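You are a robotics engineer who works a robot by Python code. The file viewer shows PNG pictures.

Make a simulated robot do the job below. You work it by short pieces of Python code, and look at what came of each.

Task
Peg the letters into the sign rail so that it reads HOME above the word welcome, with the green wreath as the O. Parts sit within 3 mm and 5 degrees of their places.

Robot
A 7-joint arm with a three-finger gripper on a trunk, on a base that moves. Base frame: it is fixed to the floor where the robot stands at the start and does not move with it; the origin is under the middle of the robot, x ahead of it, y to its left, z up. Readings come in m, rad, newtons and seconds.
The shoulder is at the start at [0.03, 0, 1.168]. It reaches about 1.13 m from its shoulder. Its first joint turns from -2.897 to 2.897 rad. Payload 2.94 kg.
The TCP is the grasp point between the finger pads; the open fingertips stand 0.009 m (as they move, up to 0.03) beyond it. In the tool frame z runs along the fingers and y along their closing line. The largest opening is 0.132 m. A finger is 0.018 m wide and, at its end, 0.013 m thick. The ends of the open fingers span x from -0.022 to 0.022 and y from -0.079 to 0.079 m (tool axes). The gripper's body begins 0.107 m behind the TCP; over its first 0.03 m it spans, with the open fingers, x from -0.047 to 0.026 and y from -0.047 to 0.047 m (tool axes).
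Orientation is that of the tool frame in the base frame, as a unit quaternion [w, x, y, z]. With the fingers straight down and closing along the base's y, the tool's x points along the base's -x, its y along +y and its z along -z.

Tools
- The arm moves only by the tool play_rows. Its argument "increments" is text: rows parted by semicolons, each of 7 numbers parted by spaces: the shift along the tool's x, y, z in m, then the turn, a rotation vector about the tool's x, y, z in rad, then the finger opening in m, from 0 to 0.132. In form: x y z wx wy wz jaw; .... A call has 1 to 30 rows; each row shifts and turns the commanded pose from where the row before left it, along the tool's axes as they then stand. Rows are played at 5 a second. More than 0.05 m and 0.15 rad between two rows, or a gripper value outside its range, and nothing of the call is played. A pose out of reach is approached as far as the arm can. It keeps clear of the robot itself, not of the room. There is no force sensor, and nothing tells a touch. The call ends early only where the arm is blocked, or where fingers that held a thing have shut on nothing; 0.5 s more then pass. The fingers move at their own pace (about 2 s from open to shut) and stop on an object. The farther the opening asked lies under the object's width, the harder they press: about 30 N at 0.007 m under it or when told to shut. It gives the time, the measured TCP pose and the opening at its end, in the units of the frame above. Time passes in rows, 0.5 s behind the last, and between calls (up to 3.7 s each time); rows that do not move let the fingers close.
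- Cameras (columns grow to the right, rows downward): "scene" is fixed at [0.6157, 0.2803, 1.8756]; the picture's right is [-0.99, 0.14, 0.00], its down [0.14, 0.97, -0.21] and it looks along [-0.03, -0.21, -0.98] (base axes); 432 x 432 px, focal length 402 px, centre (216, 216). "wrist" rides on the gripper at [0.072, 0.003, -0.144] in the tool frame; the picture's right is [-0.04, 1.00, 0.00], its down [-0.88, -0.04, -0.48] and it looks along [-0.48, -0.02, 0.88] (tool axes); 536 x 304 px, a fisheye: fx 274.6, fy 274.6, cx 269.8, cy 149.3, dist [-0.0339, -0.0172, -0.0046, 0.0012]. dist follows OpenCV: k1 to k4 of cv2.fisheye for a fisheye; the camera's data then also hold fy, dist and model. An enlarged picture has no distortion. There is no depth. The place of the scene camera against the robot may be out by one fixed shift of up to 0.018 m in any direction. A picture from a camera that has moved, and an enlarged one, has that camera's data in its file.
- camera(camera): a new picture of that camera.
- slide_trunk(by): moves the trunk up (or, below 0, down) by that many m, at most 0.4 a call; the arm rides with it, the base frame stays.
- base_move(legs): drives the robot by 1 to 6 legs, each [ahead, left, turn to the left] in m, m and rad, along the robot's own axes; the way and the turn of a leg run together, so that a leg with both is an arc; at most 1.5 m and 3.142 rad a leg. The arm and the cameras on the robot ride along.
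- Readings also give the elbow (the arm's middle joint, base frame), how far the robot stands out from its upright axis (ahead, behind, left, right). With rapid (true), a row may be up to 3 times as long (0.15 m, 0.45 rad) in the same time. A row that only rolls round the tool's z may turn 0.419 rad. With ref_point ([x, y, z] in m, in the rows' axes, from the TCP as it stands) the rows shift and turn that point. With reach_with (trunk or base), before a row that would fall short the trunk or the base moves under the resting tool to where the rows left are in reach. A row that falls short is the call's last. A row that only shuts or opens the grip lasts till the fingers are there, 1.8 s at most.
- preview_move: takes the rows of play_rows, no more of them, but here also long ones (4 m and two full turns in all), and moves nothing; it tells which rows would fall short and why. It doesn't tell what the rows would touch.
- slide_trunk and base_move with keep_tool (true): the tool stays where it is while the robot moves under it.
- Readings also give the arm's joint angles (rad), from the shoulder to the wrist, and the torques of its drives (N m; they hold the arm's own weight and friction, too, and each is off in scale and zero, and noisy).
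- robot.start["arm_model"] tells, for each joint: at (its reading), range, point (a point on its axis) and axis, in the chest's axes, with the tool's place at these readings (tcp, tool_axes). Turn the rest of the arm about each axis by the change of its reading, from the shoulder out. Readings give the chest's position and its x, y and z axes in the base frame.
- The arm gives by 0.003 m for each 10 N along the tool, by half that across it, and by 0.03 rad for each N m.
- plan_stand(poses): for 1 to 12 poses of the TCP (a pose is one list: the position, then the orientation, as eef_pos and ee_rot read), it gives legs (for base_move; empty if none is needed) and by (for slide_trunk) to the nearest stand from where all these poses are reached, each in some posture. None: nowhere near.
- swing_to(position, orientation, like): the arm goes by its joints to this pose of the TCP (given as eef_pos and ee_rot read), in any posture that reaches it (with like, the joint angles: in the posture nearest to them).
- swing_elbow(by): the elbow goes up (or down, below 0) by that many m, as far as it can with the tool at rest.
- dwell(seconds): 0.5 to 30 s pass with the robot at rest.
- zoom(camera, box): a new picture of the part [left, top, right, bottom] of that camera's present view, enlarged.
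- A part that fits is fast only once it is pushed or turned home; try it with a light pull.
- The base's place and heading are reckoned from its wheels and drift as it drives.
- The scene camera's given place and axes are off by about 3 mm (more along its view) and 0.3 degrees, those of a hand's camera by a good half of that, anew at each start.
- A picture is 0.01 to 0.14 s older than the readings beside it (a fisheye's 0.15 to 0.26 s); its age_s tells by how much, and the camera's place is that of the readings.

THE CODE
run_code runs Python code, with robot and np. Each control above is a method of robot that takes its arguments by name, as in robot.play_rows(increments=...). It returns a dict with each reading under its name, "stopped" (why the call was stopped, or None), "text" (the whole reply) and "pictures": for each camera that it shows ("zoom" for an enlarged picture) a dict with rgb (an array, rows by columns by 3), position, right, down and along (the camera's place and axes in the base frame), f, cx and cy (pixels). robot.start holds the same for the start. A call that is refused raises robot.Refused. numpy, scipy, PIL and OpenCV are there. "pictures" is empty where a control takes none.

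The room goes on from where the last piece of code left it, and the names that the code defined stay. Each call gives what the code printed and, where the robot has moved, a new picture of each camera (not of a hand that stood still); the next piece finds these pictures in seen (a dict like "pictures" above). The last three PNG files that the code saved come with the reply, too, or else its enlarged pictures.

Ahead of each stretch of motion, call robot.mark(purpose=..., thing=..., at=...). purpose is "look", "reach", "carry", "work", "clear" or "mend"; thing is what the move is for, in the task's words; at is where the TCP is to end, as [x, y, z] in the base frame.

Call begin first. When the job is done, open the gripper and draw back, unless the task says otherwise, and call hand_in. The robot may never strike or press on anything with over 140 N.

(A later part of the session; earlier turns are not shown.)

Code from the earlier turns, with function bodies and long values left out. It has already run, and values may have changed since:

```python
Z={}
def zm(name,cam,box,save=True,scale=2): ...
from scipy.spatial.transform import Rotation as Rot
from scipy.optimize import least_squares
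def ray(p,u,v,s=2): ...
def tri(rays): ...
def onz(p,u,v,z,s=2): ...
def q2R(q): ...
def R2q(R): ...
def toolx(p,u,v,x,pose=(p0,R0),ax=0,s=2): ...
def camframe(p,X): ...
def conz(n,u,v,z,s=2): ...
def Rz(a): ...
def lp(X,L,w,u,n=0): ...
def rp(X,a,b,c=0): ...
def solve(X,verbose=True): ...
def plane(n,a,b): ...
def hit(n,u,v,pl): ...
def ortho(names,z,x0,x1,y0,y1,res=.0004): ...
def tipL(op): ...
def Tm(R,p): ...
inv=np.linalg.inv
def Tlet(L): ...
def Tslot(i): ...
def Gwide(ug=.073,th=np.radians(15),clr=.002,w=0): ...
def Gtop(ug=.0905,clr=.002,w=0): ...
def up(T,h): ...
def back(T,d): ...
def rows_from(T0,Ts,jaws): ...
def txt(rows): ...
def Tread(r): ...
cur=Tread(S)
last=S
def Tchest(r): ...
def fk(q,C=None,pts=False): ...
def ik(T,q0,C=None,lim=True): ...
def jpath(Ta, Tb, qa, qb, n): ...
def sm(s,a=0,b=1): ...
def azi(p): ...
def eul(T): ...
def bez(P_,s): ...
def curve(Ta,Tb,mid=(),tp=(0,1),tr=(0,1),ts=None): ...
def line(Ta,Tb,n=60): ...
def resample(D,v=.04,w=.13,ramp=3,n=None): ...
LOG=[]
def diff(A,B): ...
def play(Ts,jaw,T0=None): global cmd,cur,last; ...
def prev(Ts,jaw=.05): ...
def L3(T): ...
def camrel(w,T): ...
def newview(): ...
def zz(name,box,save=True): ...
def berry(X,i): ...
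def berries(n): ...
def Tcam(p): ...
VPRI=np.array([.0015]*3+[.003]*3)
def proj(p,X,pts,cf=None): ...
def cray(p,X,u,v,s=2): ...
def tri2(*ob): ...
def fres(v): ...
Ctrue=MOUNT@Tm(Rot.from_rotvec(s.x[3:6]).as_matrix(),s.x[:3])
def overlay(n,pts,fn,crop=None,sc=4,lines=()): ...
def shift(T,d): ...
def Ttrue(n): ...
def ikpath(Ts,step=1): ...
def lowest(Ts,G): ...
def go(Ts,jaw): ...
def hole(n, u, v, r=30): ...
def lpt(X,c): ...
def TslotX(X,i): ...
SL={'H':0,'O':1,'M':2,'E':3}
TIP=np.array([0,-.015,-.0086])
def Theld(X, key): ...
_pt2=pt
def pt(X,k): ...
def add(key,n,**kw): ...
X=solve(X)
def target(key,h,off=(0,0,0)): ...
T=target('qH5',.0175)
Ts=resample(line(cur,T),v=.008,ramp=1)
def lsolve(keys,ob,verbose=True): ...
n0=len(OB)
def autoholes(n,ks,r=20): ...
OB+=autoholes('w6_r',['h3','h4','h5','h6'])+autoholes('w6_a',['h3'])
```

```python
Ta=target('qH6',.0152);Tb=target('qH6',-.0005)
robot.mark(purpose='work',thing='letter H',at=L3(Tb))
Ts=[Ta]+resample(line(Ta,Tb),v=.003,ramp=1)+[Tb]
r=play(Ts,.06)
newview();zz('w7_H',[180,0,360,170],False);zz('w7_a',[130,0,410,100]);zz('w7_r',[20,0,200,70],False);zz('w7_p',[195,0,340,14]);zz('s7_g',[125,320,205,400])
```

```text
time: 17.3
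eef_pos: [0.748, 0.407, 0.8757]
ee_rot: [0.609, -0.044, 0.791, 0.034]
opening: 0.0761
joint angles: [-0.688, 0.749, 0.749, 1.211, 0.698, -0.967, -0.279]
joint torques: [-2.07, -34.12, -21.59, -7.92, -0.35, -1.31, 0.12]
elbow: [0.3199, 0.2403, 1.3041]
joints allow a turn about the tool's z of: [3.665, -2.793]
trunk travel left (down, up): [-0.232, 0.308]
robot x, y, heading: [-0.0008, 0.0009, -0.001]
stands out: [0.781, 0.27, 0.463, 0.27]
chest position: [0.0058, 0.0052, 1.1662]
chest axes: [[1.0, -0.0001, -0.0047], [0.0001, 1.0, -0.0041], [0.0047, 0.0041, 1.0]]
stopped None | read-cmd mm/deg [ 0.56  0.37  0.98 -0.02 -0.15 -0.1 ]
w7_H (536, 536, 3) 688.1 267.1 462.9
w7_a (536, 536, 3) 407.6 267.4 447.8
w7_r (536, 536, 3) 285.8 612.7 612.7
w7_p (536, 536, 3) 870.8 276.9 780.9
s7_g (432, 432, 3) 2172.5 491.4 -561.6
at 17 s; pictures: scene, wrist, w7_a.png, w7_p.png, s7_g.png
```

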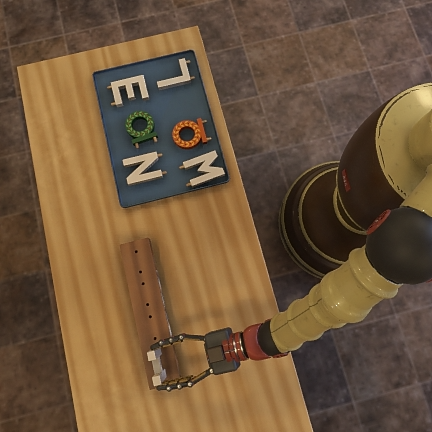

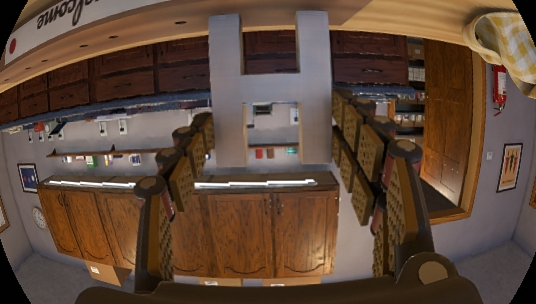

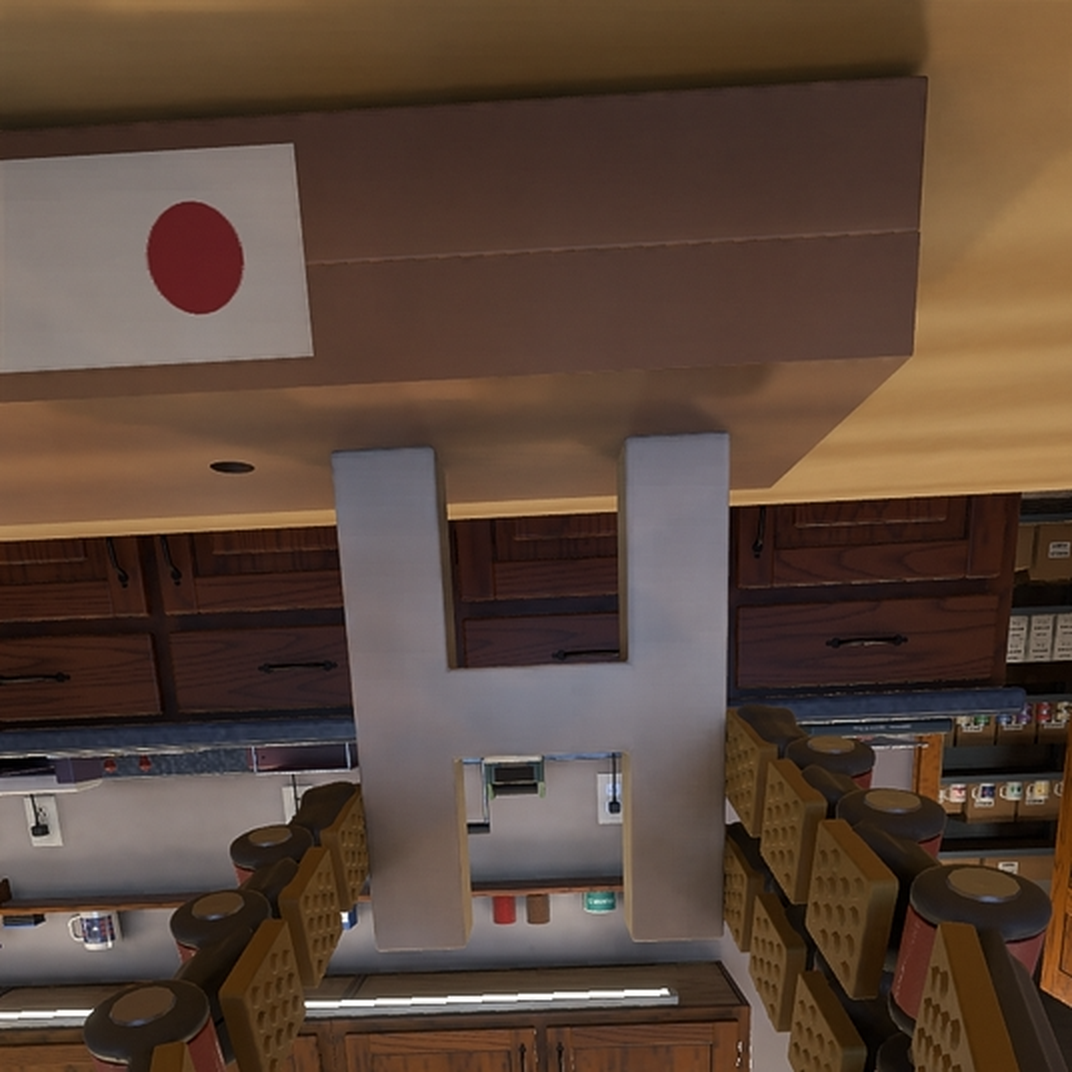

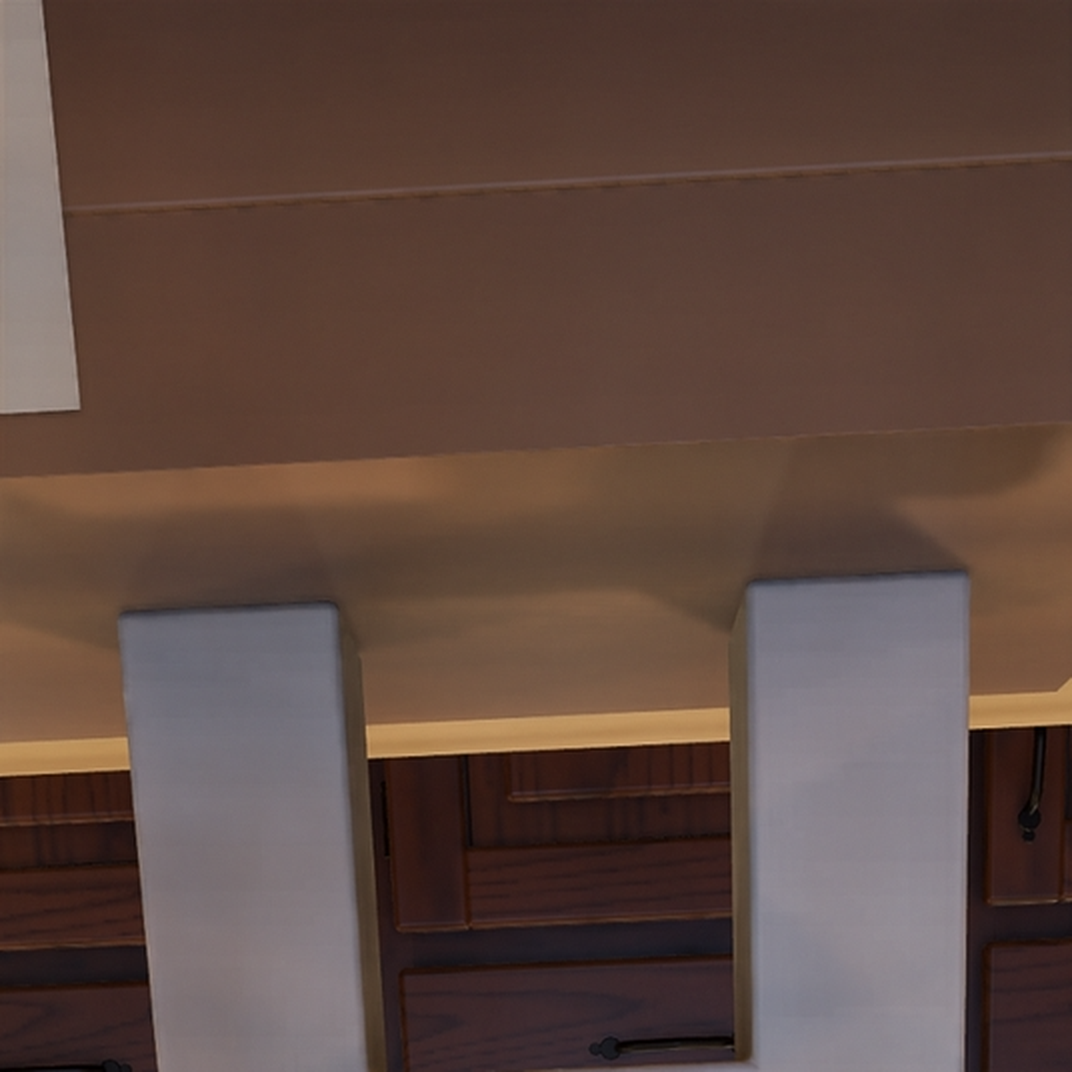

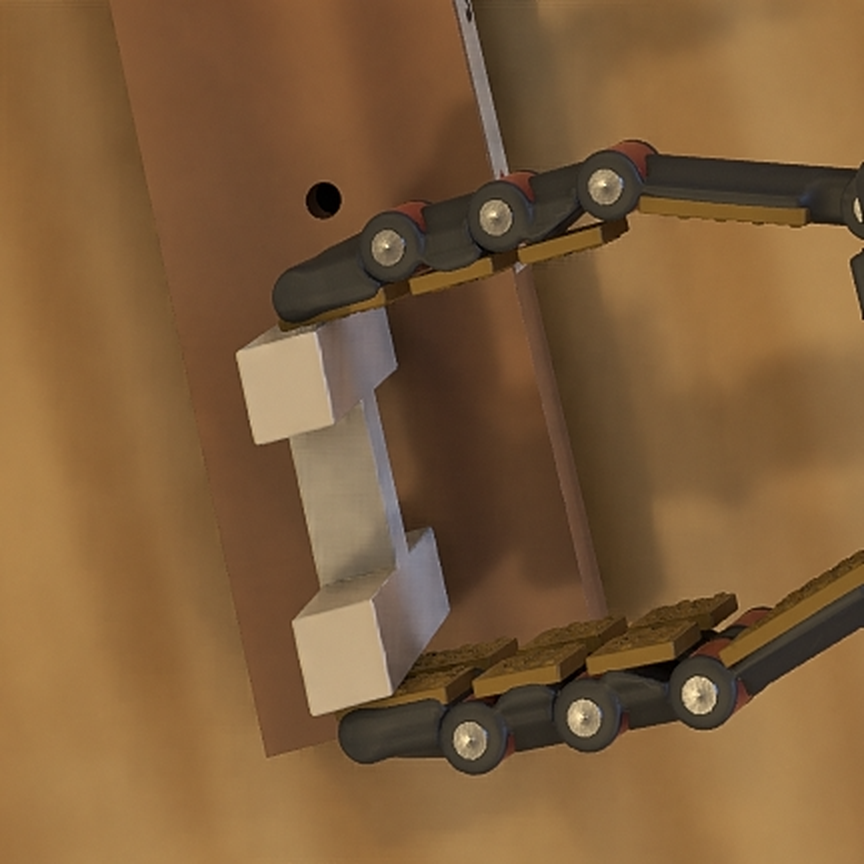

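```python
n0=len(OB)
X['v7']=X['v6'].copy();X['qH7']=np.zeros(6)
add('qH7','w7_H',br=(190,175),br2=(364,166),bl2=(688,149),bl=(863,141),tr=(266,1021),tr2=(417,1016),tl2=(699,1005),tl=(852,1000))
add('qH7','s7_g',tr=(316,329),tr_=(236,352),tr2=(336,421),tr2_=(255,445),tl2=(372,599),tl2_=(292,622),tl=(392,694),tl_=(311,717),br2=(397,365),bl2=(432,526))
OB+=autoholes('w7_a',['h3'])+[('r_fl','w7_a',913,355),('r_bl','w7_a',771,487),('r_flb','w7_a',927,76)]
lsolve(['v7','qH7'],OB[n0:])
def force(r,r0):
    qq=np.array(r['joint angles']);F=fk(qq);Jv=np.array([(fk(qq+1e-4*np.eye(7)[i])[:3,3]-F[:3,3])/1e-4 for i in range(7)])
    dt=np.array(r['joint torques'])-r0['joint torques'];wt=1/np.array([.5,.5,.4,.3,.1,.1,.1])
    return -np.linalg.lstsq(Jv*wt[:,None],dt*wt,rcond=None)[0].round(1)
free=LOG[-2][1];print('force on the hand',force(last,free))
T=shift(cur,[0,0,-.004]);r=play(line(cur,T,2)[1:]+[T],.06);print('force on the hand',force(last,free))
newview();zz('w8_a',[130,0,410,100]);zz('s8_g',[125,320,205,400],False)
```

```text
h3 w7_a [-2.3233 -5.3756]
v7 [ 0.0021  0.0001  0.0014  0.0005  0.0015 -0.0021] +- [0.0002 0.0001 0.0001 0.0011 0.002  0.0021]
qH7 [ 0.0002  0.0003  0.     -0.0008 -0.0028 -0.001 ] +- [0.0001 0.0001 0.0002 0.0018 0.0023 0.0011]
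rms 0.9558803347813586
('qH7:tr2', 's7_g', 336, 421) [-1.1943  2.5546]
('qH7:br2', 's7_g', 397, 365) [0.607  2.7621]
force on the hand [-0.6 -0.5  2.8]
time: 18.0
eef_pos: [0.7478, 0.4071, 0.8756]
ee_rot: [0.61, -0.043, 0.791, 0.033]
opening: 0.0761
joint angles: [-0.689, 0.754, 0.747, 1.206, 0.698, -0.967, -0.281]
joint torques: [-2.39, -30.01, -18.23, -6.16, -0.5, 0.29, 0.21]
elbow: [0.3244, 0.2417, 1.3052]
joints allow a turn about the tool's z of: [3.665, -2.793]
trunk travel left (down, up): [-0.232, 0.308]
robot x, y, heading: [-0.0008, 0.0009, -0.001]
stands out: [0.781, 0.27, 0.464, 0.27]
chest position: [0.0043, 0.0041, 1.1669]
chest axes: [[1.0, -0.0001, -0.0035], [0.0001, 1.0, -0.0033], [0.0035, 0.0033, 1.0]]
stopped None | read-cmd mm/deg [-0.2   0.1   3.9  -0.02 -0.09 -0.16]
force on the hand [-2.2 -2.6  9.2]
w8_a (536, 536, 3) 407.6 267.4 447.8
s8_g (432, 432, 3) 2172.5 491.4 -561.6
at 18 s; pictures: scene, wrist, w8_a.png
```

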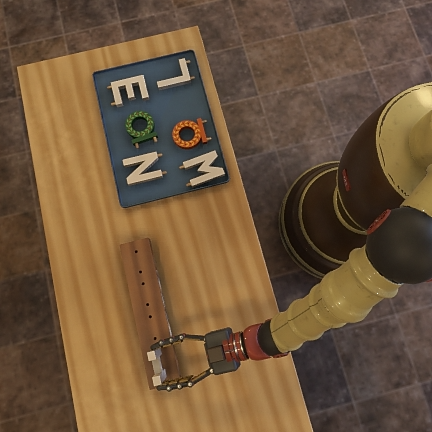

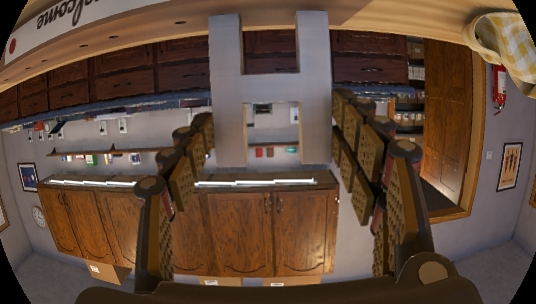

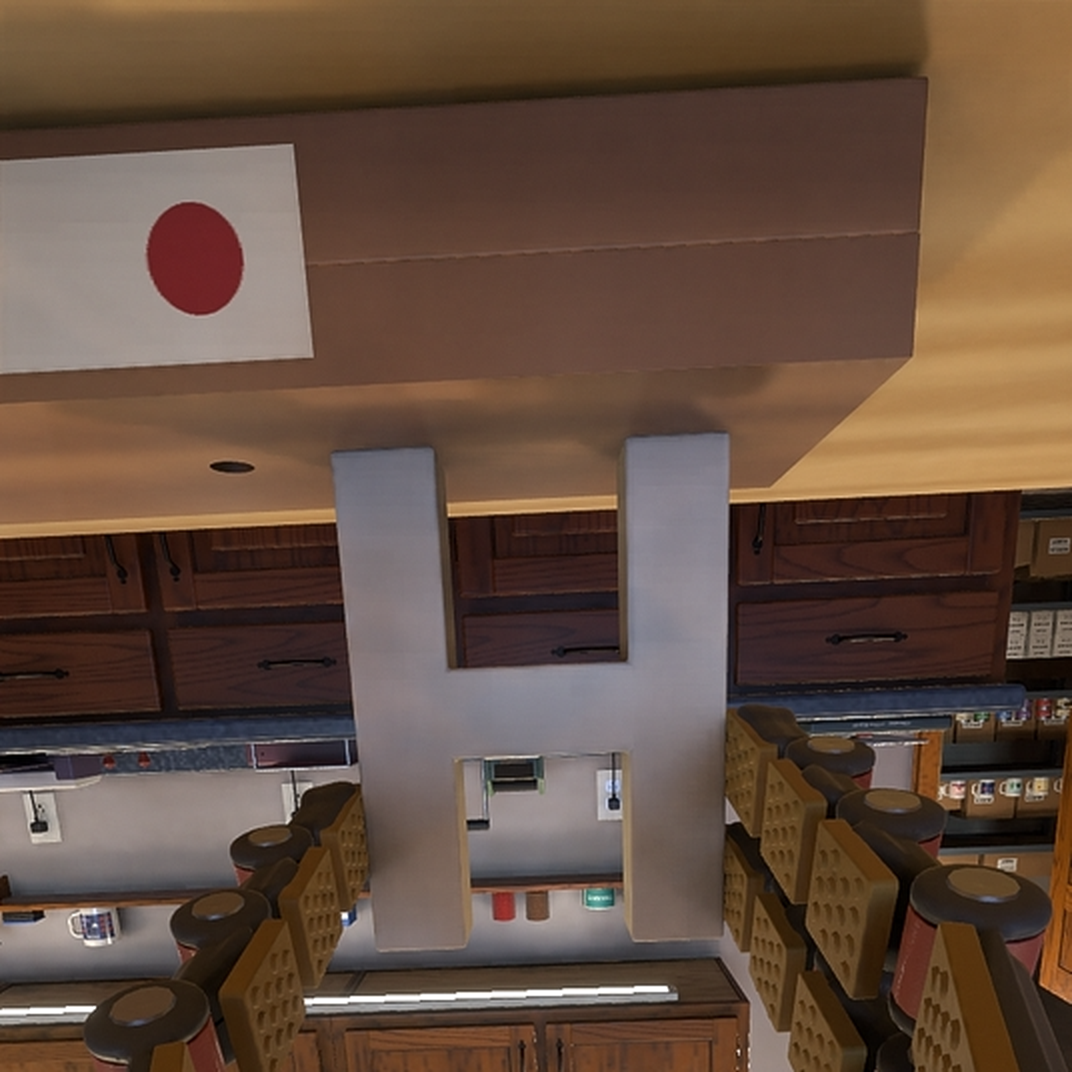

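```python
T=shift(cur,[0,0,.0035]);r=play(line(cur,T,2)[1:]+[T],.06);print('force on the hand',force(last,free))
newview();zz('w9_a',[130,0,410,100]);zz('s9_g',[125,320,205,400],False)
for n in('w7_a','w8_a','w9_a'): print(hole(n,232,467,20))
```

```text
time: 18.7
eef_pos: [0.7483, 0.4071, 0.8757]
ee_rot: [0.608, -0.044, 0.792, 0.034]
opening: 0.0761
joint angles: [-0.688, 0.75, 0.747, 1.21, 0.7, -0.963, -0.281]
joint torques: [-2.88, -33.58, -20.1, -7.27, -0.66, -0.86, 0.1]
elbow: [0.3227, 0.2408, 1.3048]
joints allow a turn about the tool's z of: [3.665, -2.793]
trunk travel left (down, up): [-0.232, 0.308]
robot x, y, heading: [-0.0008, 0.0009, -0.001]
stands out: [0.781, 0.27, 0.464, 0.27]
chest position: [0.0041, 0.0035, 1.1663]
chest axes: [[1.0, 0.0, -0.0043], [0.0, 1.0, -0.0038], [0.0043, 0.0038, 1.0]]
stopped None | read-cmd mm/deg [ 0.5   0.   -3.4   0.01  0.25  0.16]
force on the hand [ 0.8 -1.7  3.9]
w9_a (536, 536, 3) 407.6 267.4 447.8
s9_g (432, 432, 3) 2172.5 491.4 -561.6
(np.float64(231.72961704756023), np.float64(467.1054663372452))
(np.float64(231.51606363069246), np.float64(466.82423580786025))
(np.float64(230.97822730080296), np.float64(466.83739962940086))
at 19 s; pictures: scene, wrist, w9_a.png
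```

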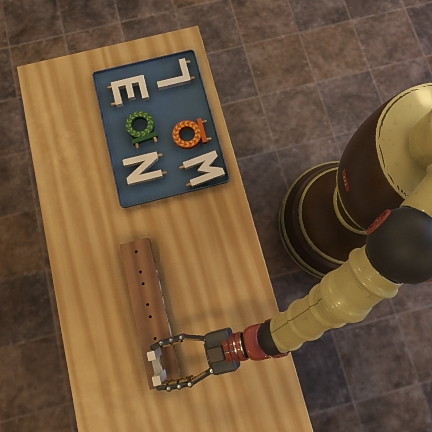

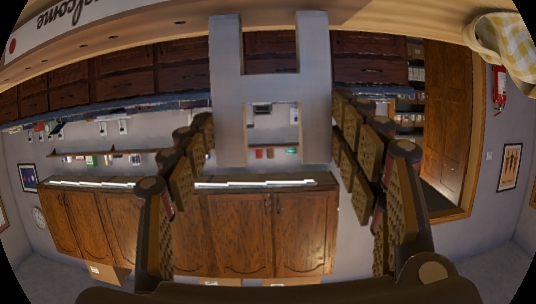

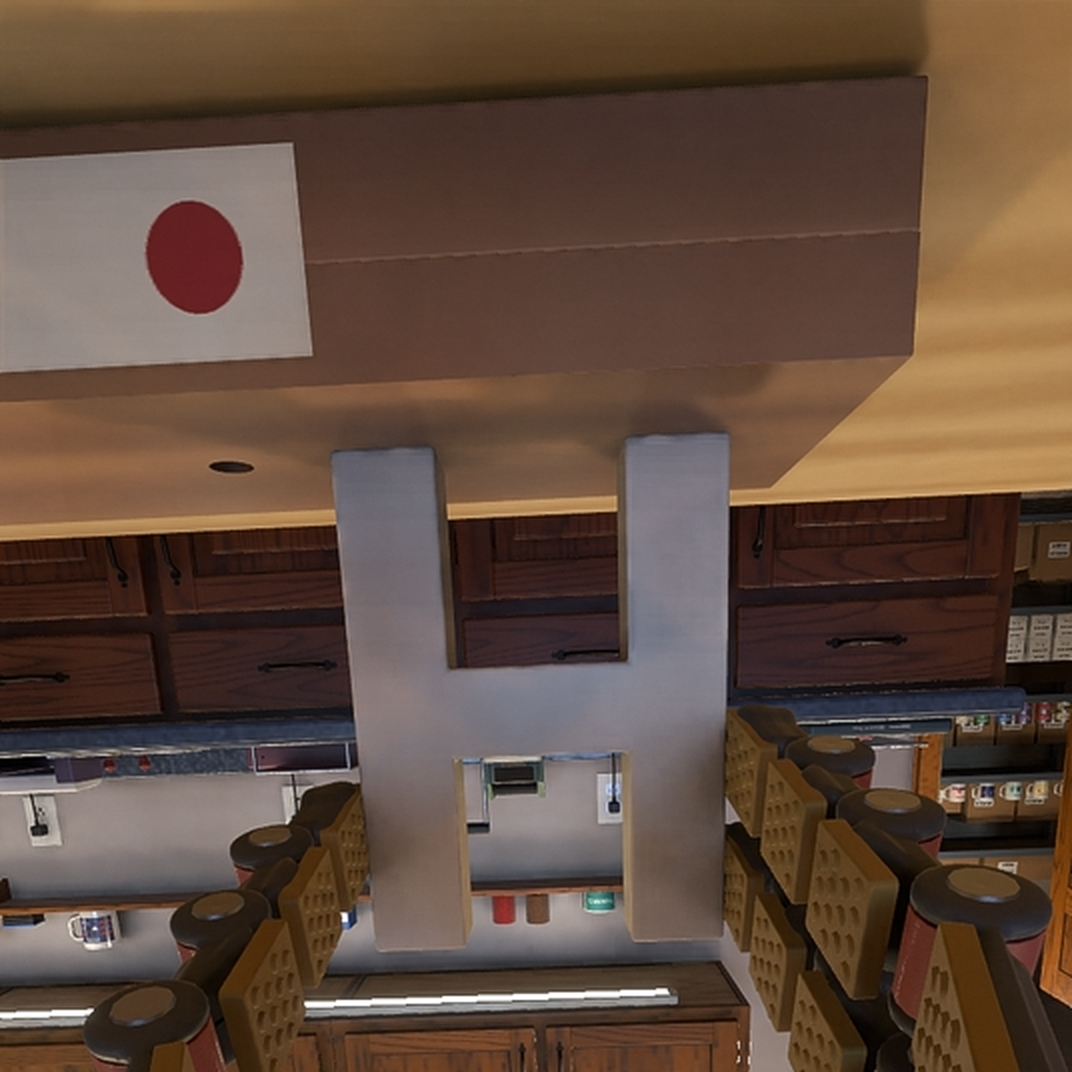

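```python
T=shift(cur,[0,0,.004]);r=play(line(cur,T,2)[1:]+[T],.06);print('force on the hand',force(last,free))
newview();zz('w10_a',[130,0,410,100]);zz('s10_g',[125,320,205,400])
for n in('w9_a','w10_a'): print(hole(n,232,467,20))
```

```text
time: 19.5
eef_pos: [0.7475, 0.4075, 0.8798]
ee_rot: [0.608, -0.043, 0.792, 0.034]
opening: 0.0761
joint angles: [-0.689, 0.74, 0.749, 1.216, 0.7, -0.962, -0.281]
joint torques: [-1.61, -36.62, -22.96, -8.24, -0.43, -2.09, 0.07]
elbow: [0.3221, 0.2434, 1.3084]
joints allow a turn about the tool's z of: [3.665, -2.793]
trunk travel left (down, up): [-0.232, 0.308]
robot x, y, heading: [-0.0008, 0.0009, -0.001]
stands out: [0.781, 0.27, 0.464, 0.27]
chest position: [0.0062, 0.0052, 1.1674]
chest axes: [[1.0, 0.0, -0.005], [-0.0001, 1.0, -0.0043], [0.005, 0.0043, 1.0]]
stopped None | read-cmd mm/deg [-0.8   0.4   0.1   0.07  0.   -0.09]
force on the hand [ 1.3  0.5 -0.7]
w10_a (536, 536, 3) 407.6 267.4 447.8
s10_g (432, 432, 3) 2172.5 491.4 -561.6
(np.float64(230.97822730080296), np.float64(466.83739962940086))
(np.float64(228.61052789442112), np.float64(462.96985602879425))
at 20 s; pictures: scene, wrist, w10_a.png, s10_g.png
```

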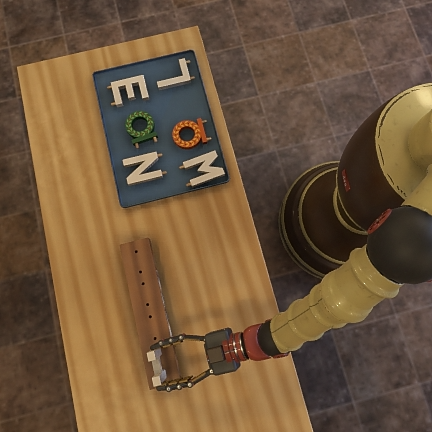

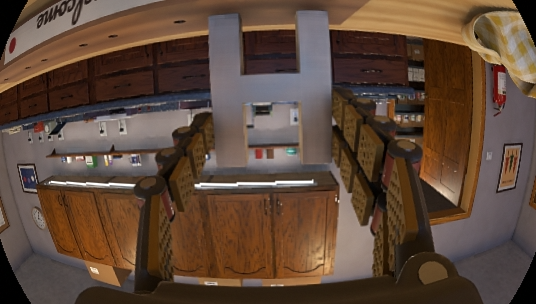

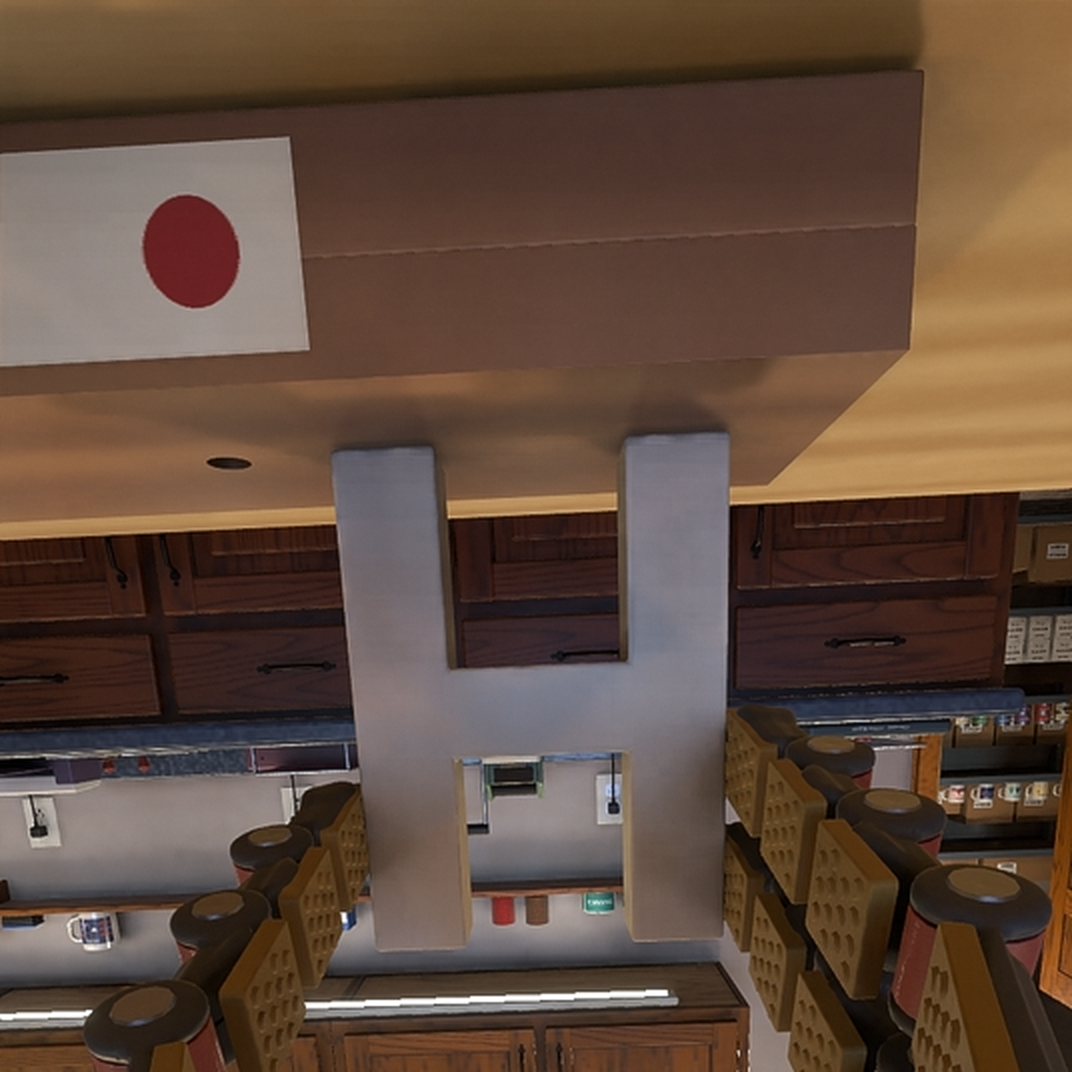

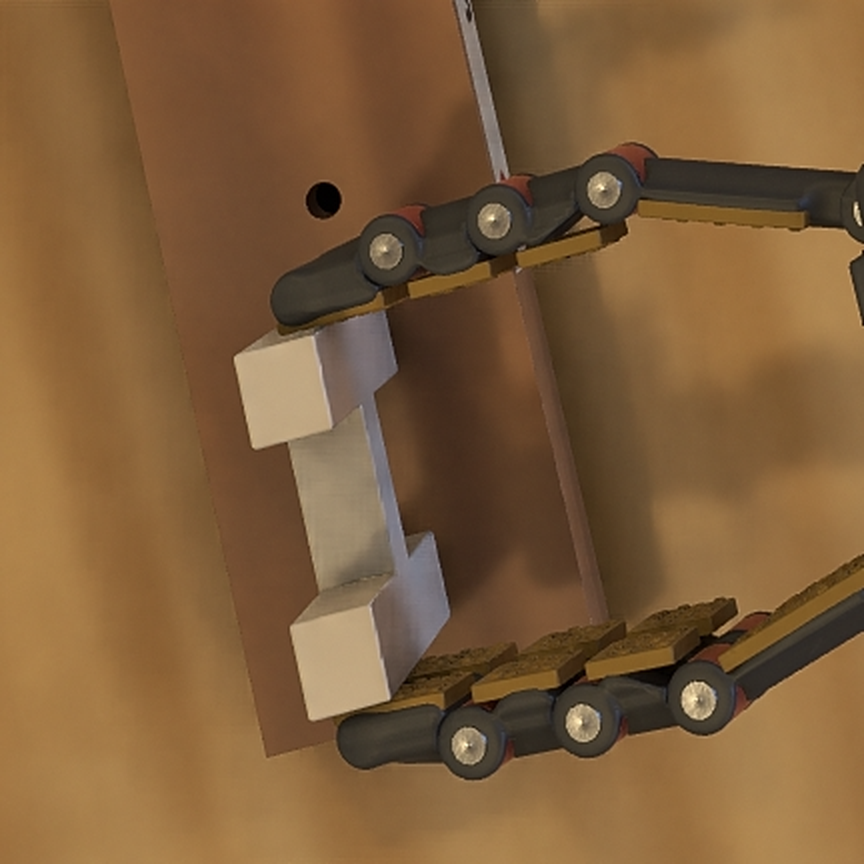

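```python
rw=TslotX(X,0)[:3,0]
Ta=shift(cur,rw*.0003+[0,0,.0148]);Tb=shift(cur,rw*.0003+[0,0,-.004])
r=play(resample(line(cur,Ta),v=.008,ramp=1)+[Ta]+resample(line(Ta,Tb),v=.004,ramp=1),.06);f=force(last,free);print('force on the hand',f)
if cur[2,3]<.879 and f[2]<10:
    T=shift(cur,[0,0,-.012]);r=play(line(cur,T,4)[1:]+[T],.06);print('force on the hand',force(last,free))
newview();zz('w11_a',[130,0,410,100]);zz('s11_g',[125,320,205,400])
for n in('w9_a','w11_a'): print(hole(n,232,467,20))
```

```text
time: 21.7
eef_pos: [0.7468, 0.4066, 0.8779]
ee_rot: [0.609, -0.042, 0.791, 0.034]
opening: 0.0761
joint angles: [-0.686, 0.745, 0.749, 1.213, 0.695, -0.963, -0.274]
joint torques: [-1.61, -35.37, -21.51, -8.58, -0.22, -1.84, 0.08]
elbow: [0.3226, 0.2413, 1.3086]
joints allow a turn about the tool's z of: [3.665, -2.793]
trunk travel left (down, up): [-0.232, 0.308]
robot x, y, heading: [-0.0008, 0.0009, -0.001]
stands out: [0.782, 0.27, 0.463, 0.27]
chest position: [0.0061, 0.0054, 1.1674]
chest axes: [[1.0, 0.0, -0.005], [0.0, 1.0, -0.0045], [0.005, 0.0045, 1.0]]
stopped None | read-cmd mm/deg [-0.73 -0.6   2.1   0.08 -0.16 -0.09]
force on the hand [0.1 0.6 0.9]
time: 22.8
eef_pos: [0.7478, 0.4067, 0.875]
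ee_rot: [0.618, -0.042, 0.784, 0.034]
opening: 0.0761
joint angles: [-0.688, 0.771, 0.747, 1.19, 0.689, -0.984, -0.274]
joint torques: [-1.76, -21.21, -12.37, -2.34, 0.41, 2.9, 0.12]
elbow: [0.3252, 0.2428, 1.2973]
joints allow a turn about the tool's z of: [3.665, -2.793]
trunk travel left (down, up): [-0.232, 0.308]
robot x, y, heading: [-0.0009, 0.0009, -0.001]
stands out: [0.782, 0.27, 0.464, 0.27]
chest position: [0.0017, 0.0038, 1.1674]
chest axes: [[1.0, -0.0001, -0.0015], [0.0001, 1.0, -0.0025], [0.0015, 0.0025, 1.0]]
stopped None | read-cmd mm/deg [ 1.    0.1   9.1   0.07 -1.3  -0.  ]
force on the hand [-5.  -2.2 20.2]
w11_a (536, 536, 3) 407.6 267.4 447.8
s11_g (432, 432, 3) 2172.5 491.4 -561.6
(np.float64(230.97822730080296), np.float64(466.83739962940086))
(np.float64(228.27517527087318), np.float64(465.83413001912044))
at 23 s; pictures: scene, wrist, w11_a.png, s11_g.png
```

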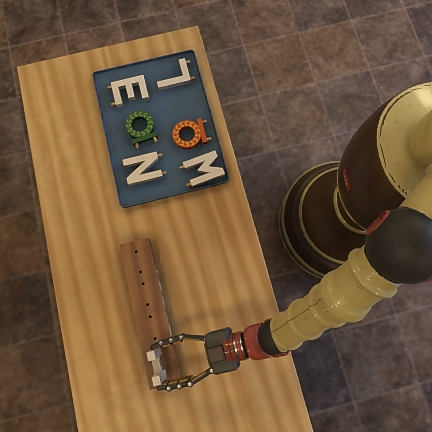

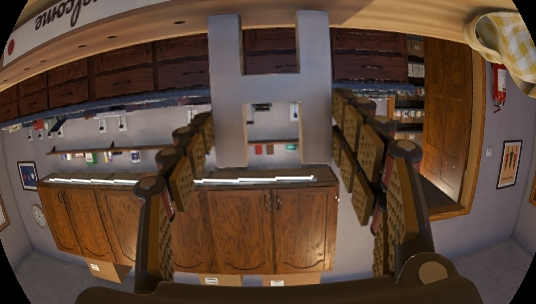

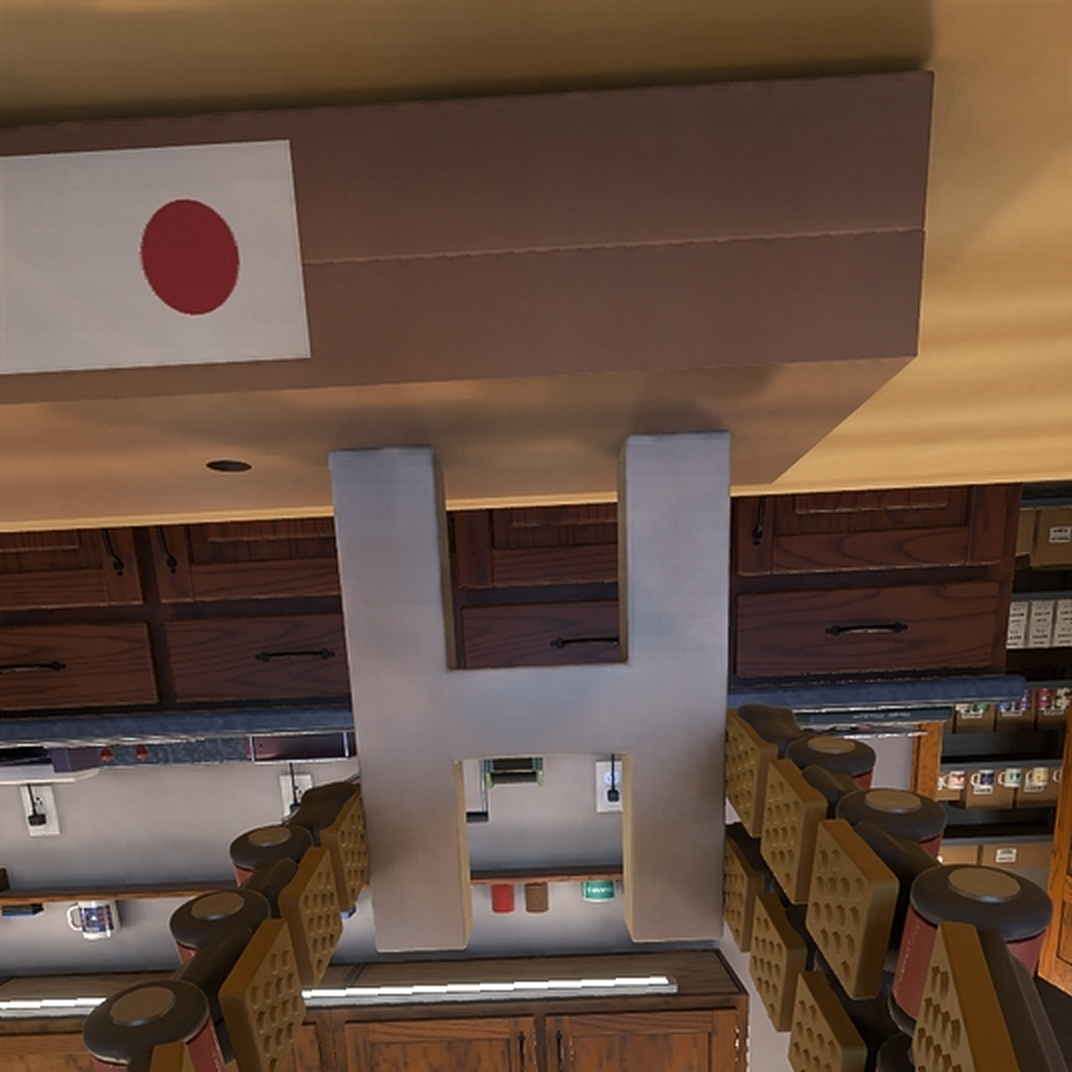

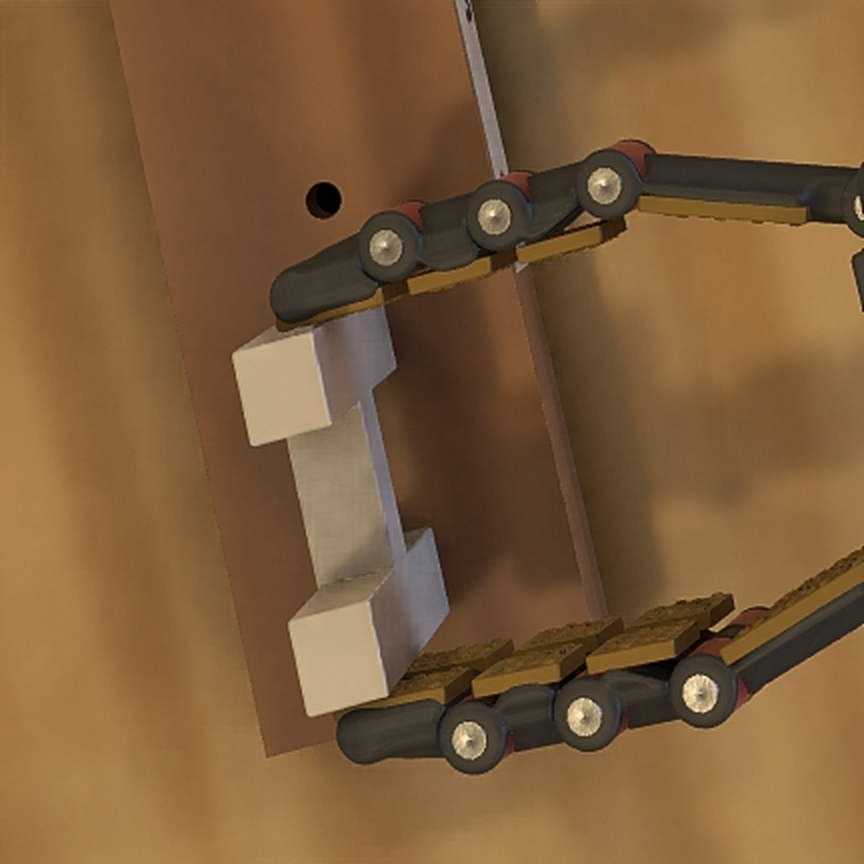

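```python
T=shift(cur,[0,0,.0145]);r=play(line(cur,T,4)[1:]+[T],.06);print('force on the hand',force(last,free))
newview();zz('w12_a',[130,0,410,100]);zz('s12_g',[125,320,205,400]);zz('w12_p',[195,0,340,14])
for n in('w9_a','w12_a'): print(hole(n,232,467,20))
```

```text
time: 23.9
eef_pos: [0.7484, 0.4069, 0.8766]
ee_rot: [0.61, -0.043, 0.791, 0.034]
opening: 0.0761
joint angles: [-0.686, 0.749, 0.749, 1.21, 0.693, -0.967, -0.276]
joint torques: [-1.78, -36.6, -21.71, -7.59, -0.39, -2.07, 0.12]
elbow: [0.3243, 0.2417, 1.3076]
joints allow a turn about the tool's z of: [3.665, -2.793]
trunk travel left (down, up): [-0.232, 0.308]
robot x, y, heading: [-0.0007, 0.0009, -0.001]
stands out: [0.783, 0.27, 0.463, 0.27]
chest position: [0.0062, 0.0051, 1.1677]
chest axes: [[1.0, 0.0, -0.0056], [-0.0001, 1.0, -0.0046], [0.0056, 0.0046, 1.0]]
stopped None | read-cmd mm/deg [  0.6    0.2  -12.9   -0.14   1.21   0.09]
force on the hand [ 3.5  1.1 -1. ]
w12_a (536, 536, 3) 407.6 267.4 447.8
s12_g (432, 432, 3) 2172.5 491.4 -561.6
w12_p (536, 536, 3) 870.8 276.9 780.9
(np.float64(230.97822730080296), np.float64(466.83739962940086))
(np.float64(225.71208384710235), np.float64(464.7225647348952))
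at 24 s; pictures: scene, wrist, w12_a.png, s12_g.png, w12_p.png
```

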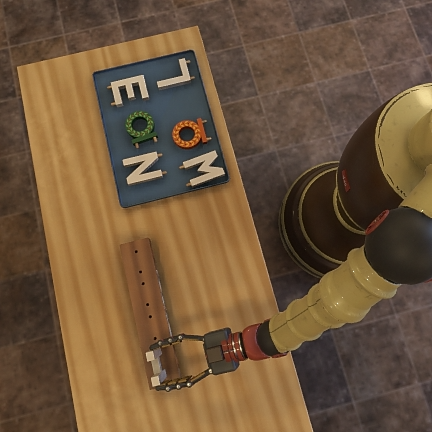

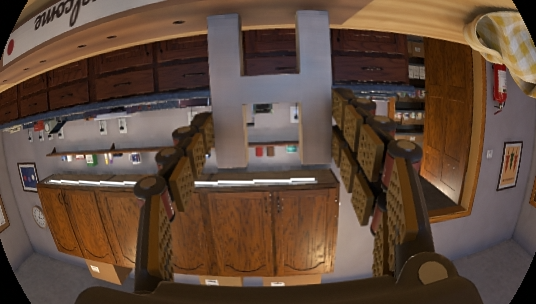

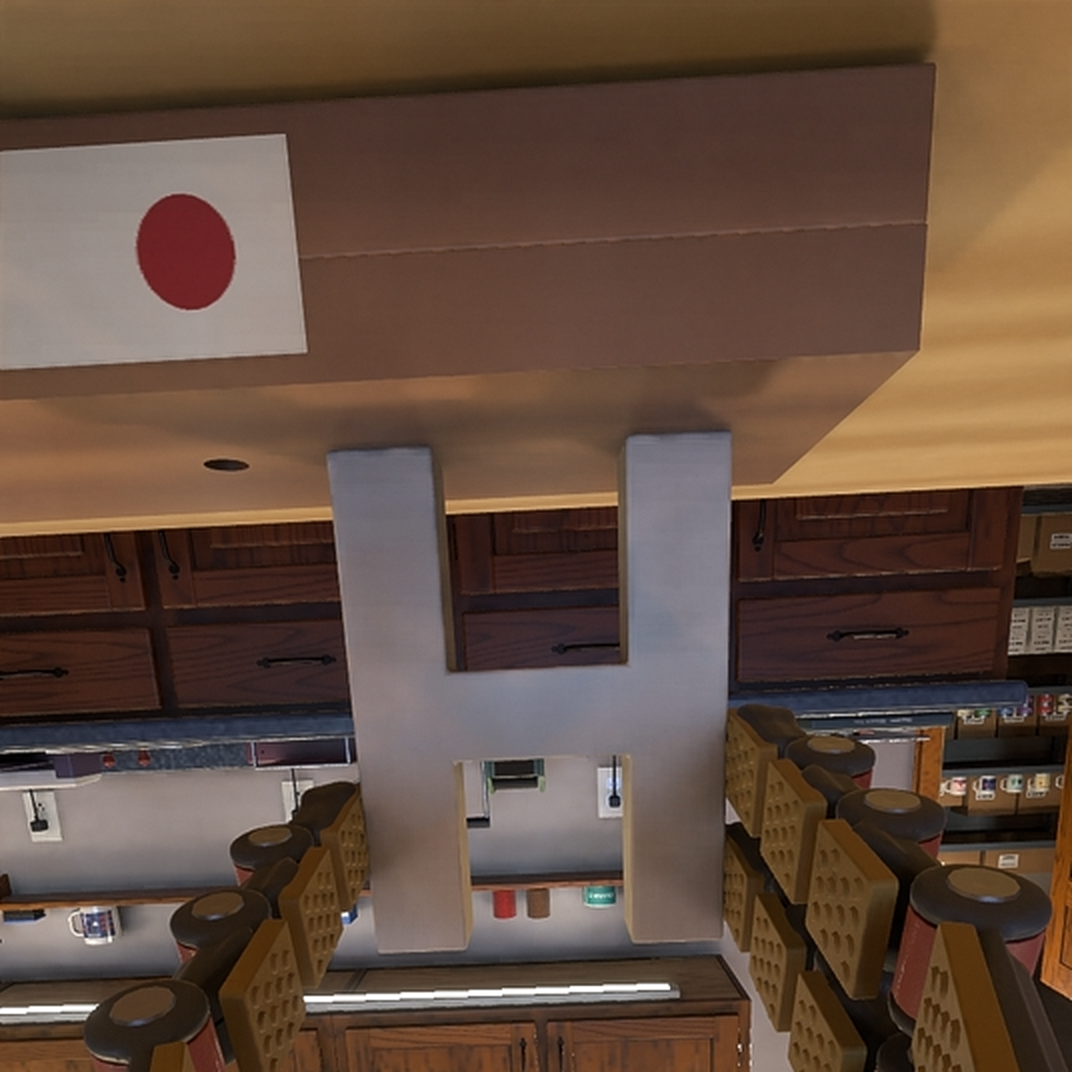

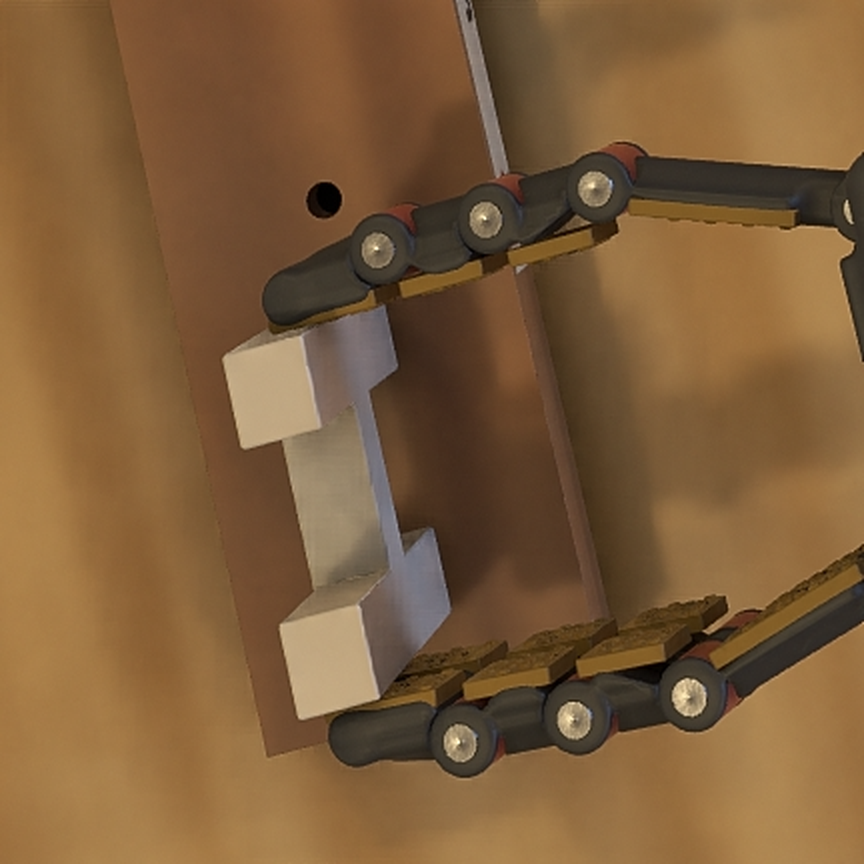

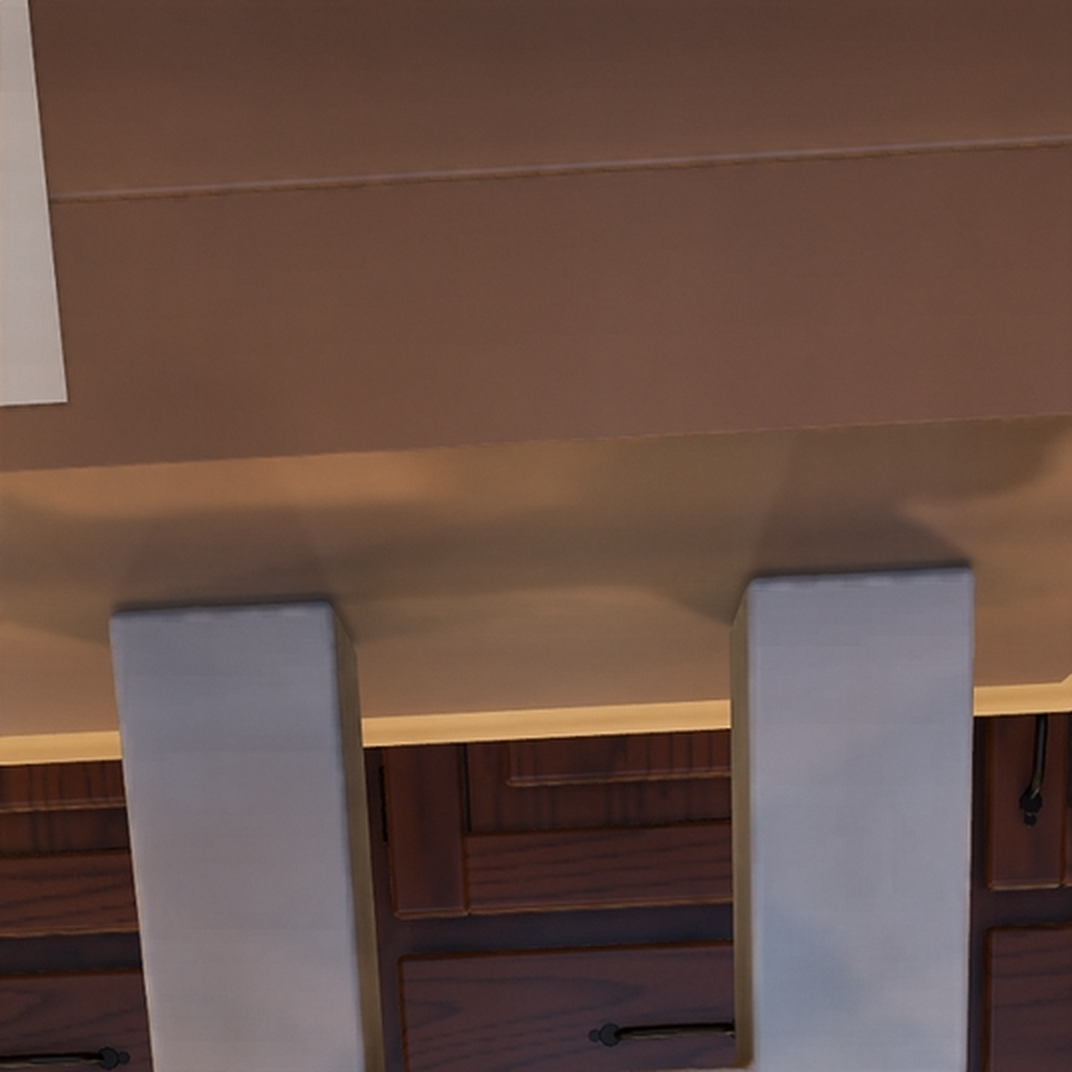

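```python
zz('w12_H',[180,0,360,170])
ob=[]
X['v12']=X['v7'].copy();X['qH12']=np.zeros(6)
def mk(key,n,**kw): return [(key+':'+c,n,*uv) for c,uv in kw.items()]
ob+=mk('qH12','w12_a',br=(327,452),br2=(431,446),bl2=(627,436),bl=(731,431),tr=(377,954),tr2=(466,950),tl2=(633,944),tl=(723,940))
ob+=mk('qH12','s12_g',tr=(302,333),tr_=(222,356),tr2=(322,426),tr2_=(242,450),tl2=(360,603),tl2_=(279,626),tl=(379,698),tl_=(298,721),br2=(398,365),bl2=(433,527))
ob+=autoholes('w12_a',['h3'])+[('r_fl','w12_a',919,350),('r_bl','w12_a',774,483),('r_flb','w12_a',935,64)]
lsolve(['v12','qH12'],ob)
def inhand(key,n):
    o,Rc=camframe(Z[n],X);return inv(Tm(Rc,o)@inv(Ctrue))@Theld(X,key)
A,B=inhand('qH7','w7_a'),inhand('qH12','w12_a');print(diff(B,A));print(inv(A@inv(B)))
```

```text
w12_H (536, 536, 3) 688.1 267.1 462.9
h3 w12_a [-1.906   4.7384]
v12 [ 0.0013  0.0003  0.0005  0.0002 -0.0021 -0.0009] +- [0.0002 0.0001 0.0001 0.0012 0.0022 0.0024]
qH12 [ 0.0002  0.0008  0.0008 -0.0321 -0.0002 -0.0004] +- [0.0001 0.0001 0.0002 0.0019 0.0025 0.0013]
rms 1.0152230829616784
('qH12:br2', 's12_g', 398, 365) [0.0505 2.8586]
('r_bl', 'w12_a', 774, 483) [-2.6935  1.1455]
[-0.12 -0.14 -2.69  0.02  2.09 -0.15]
[[ 0.9993  0.0027  0.0365 -0.0013]
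 [-0.0027  1.     -0.0004  0.0001]
 [-0.0365  0.0003  0.9993 -0.    ]
 [ 0.      0.      0.      1.    ]]
at 24 s; pictures: w12_H.png
```

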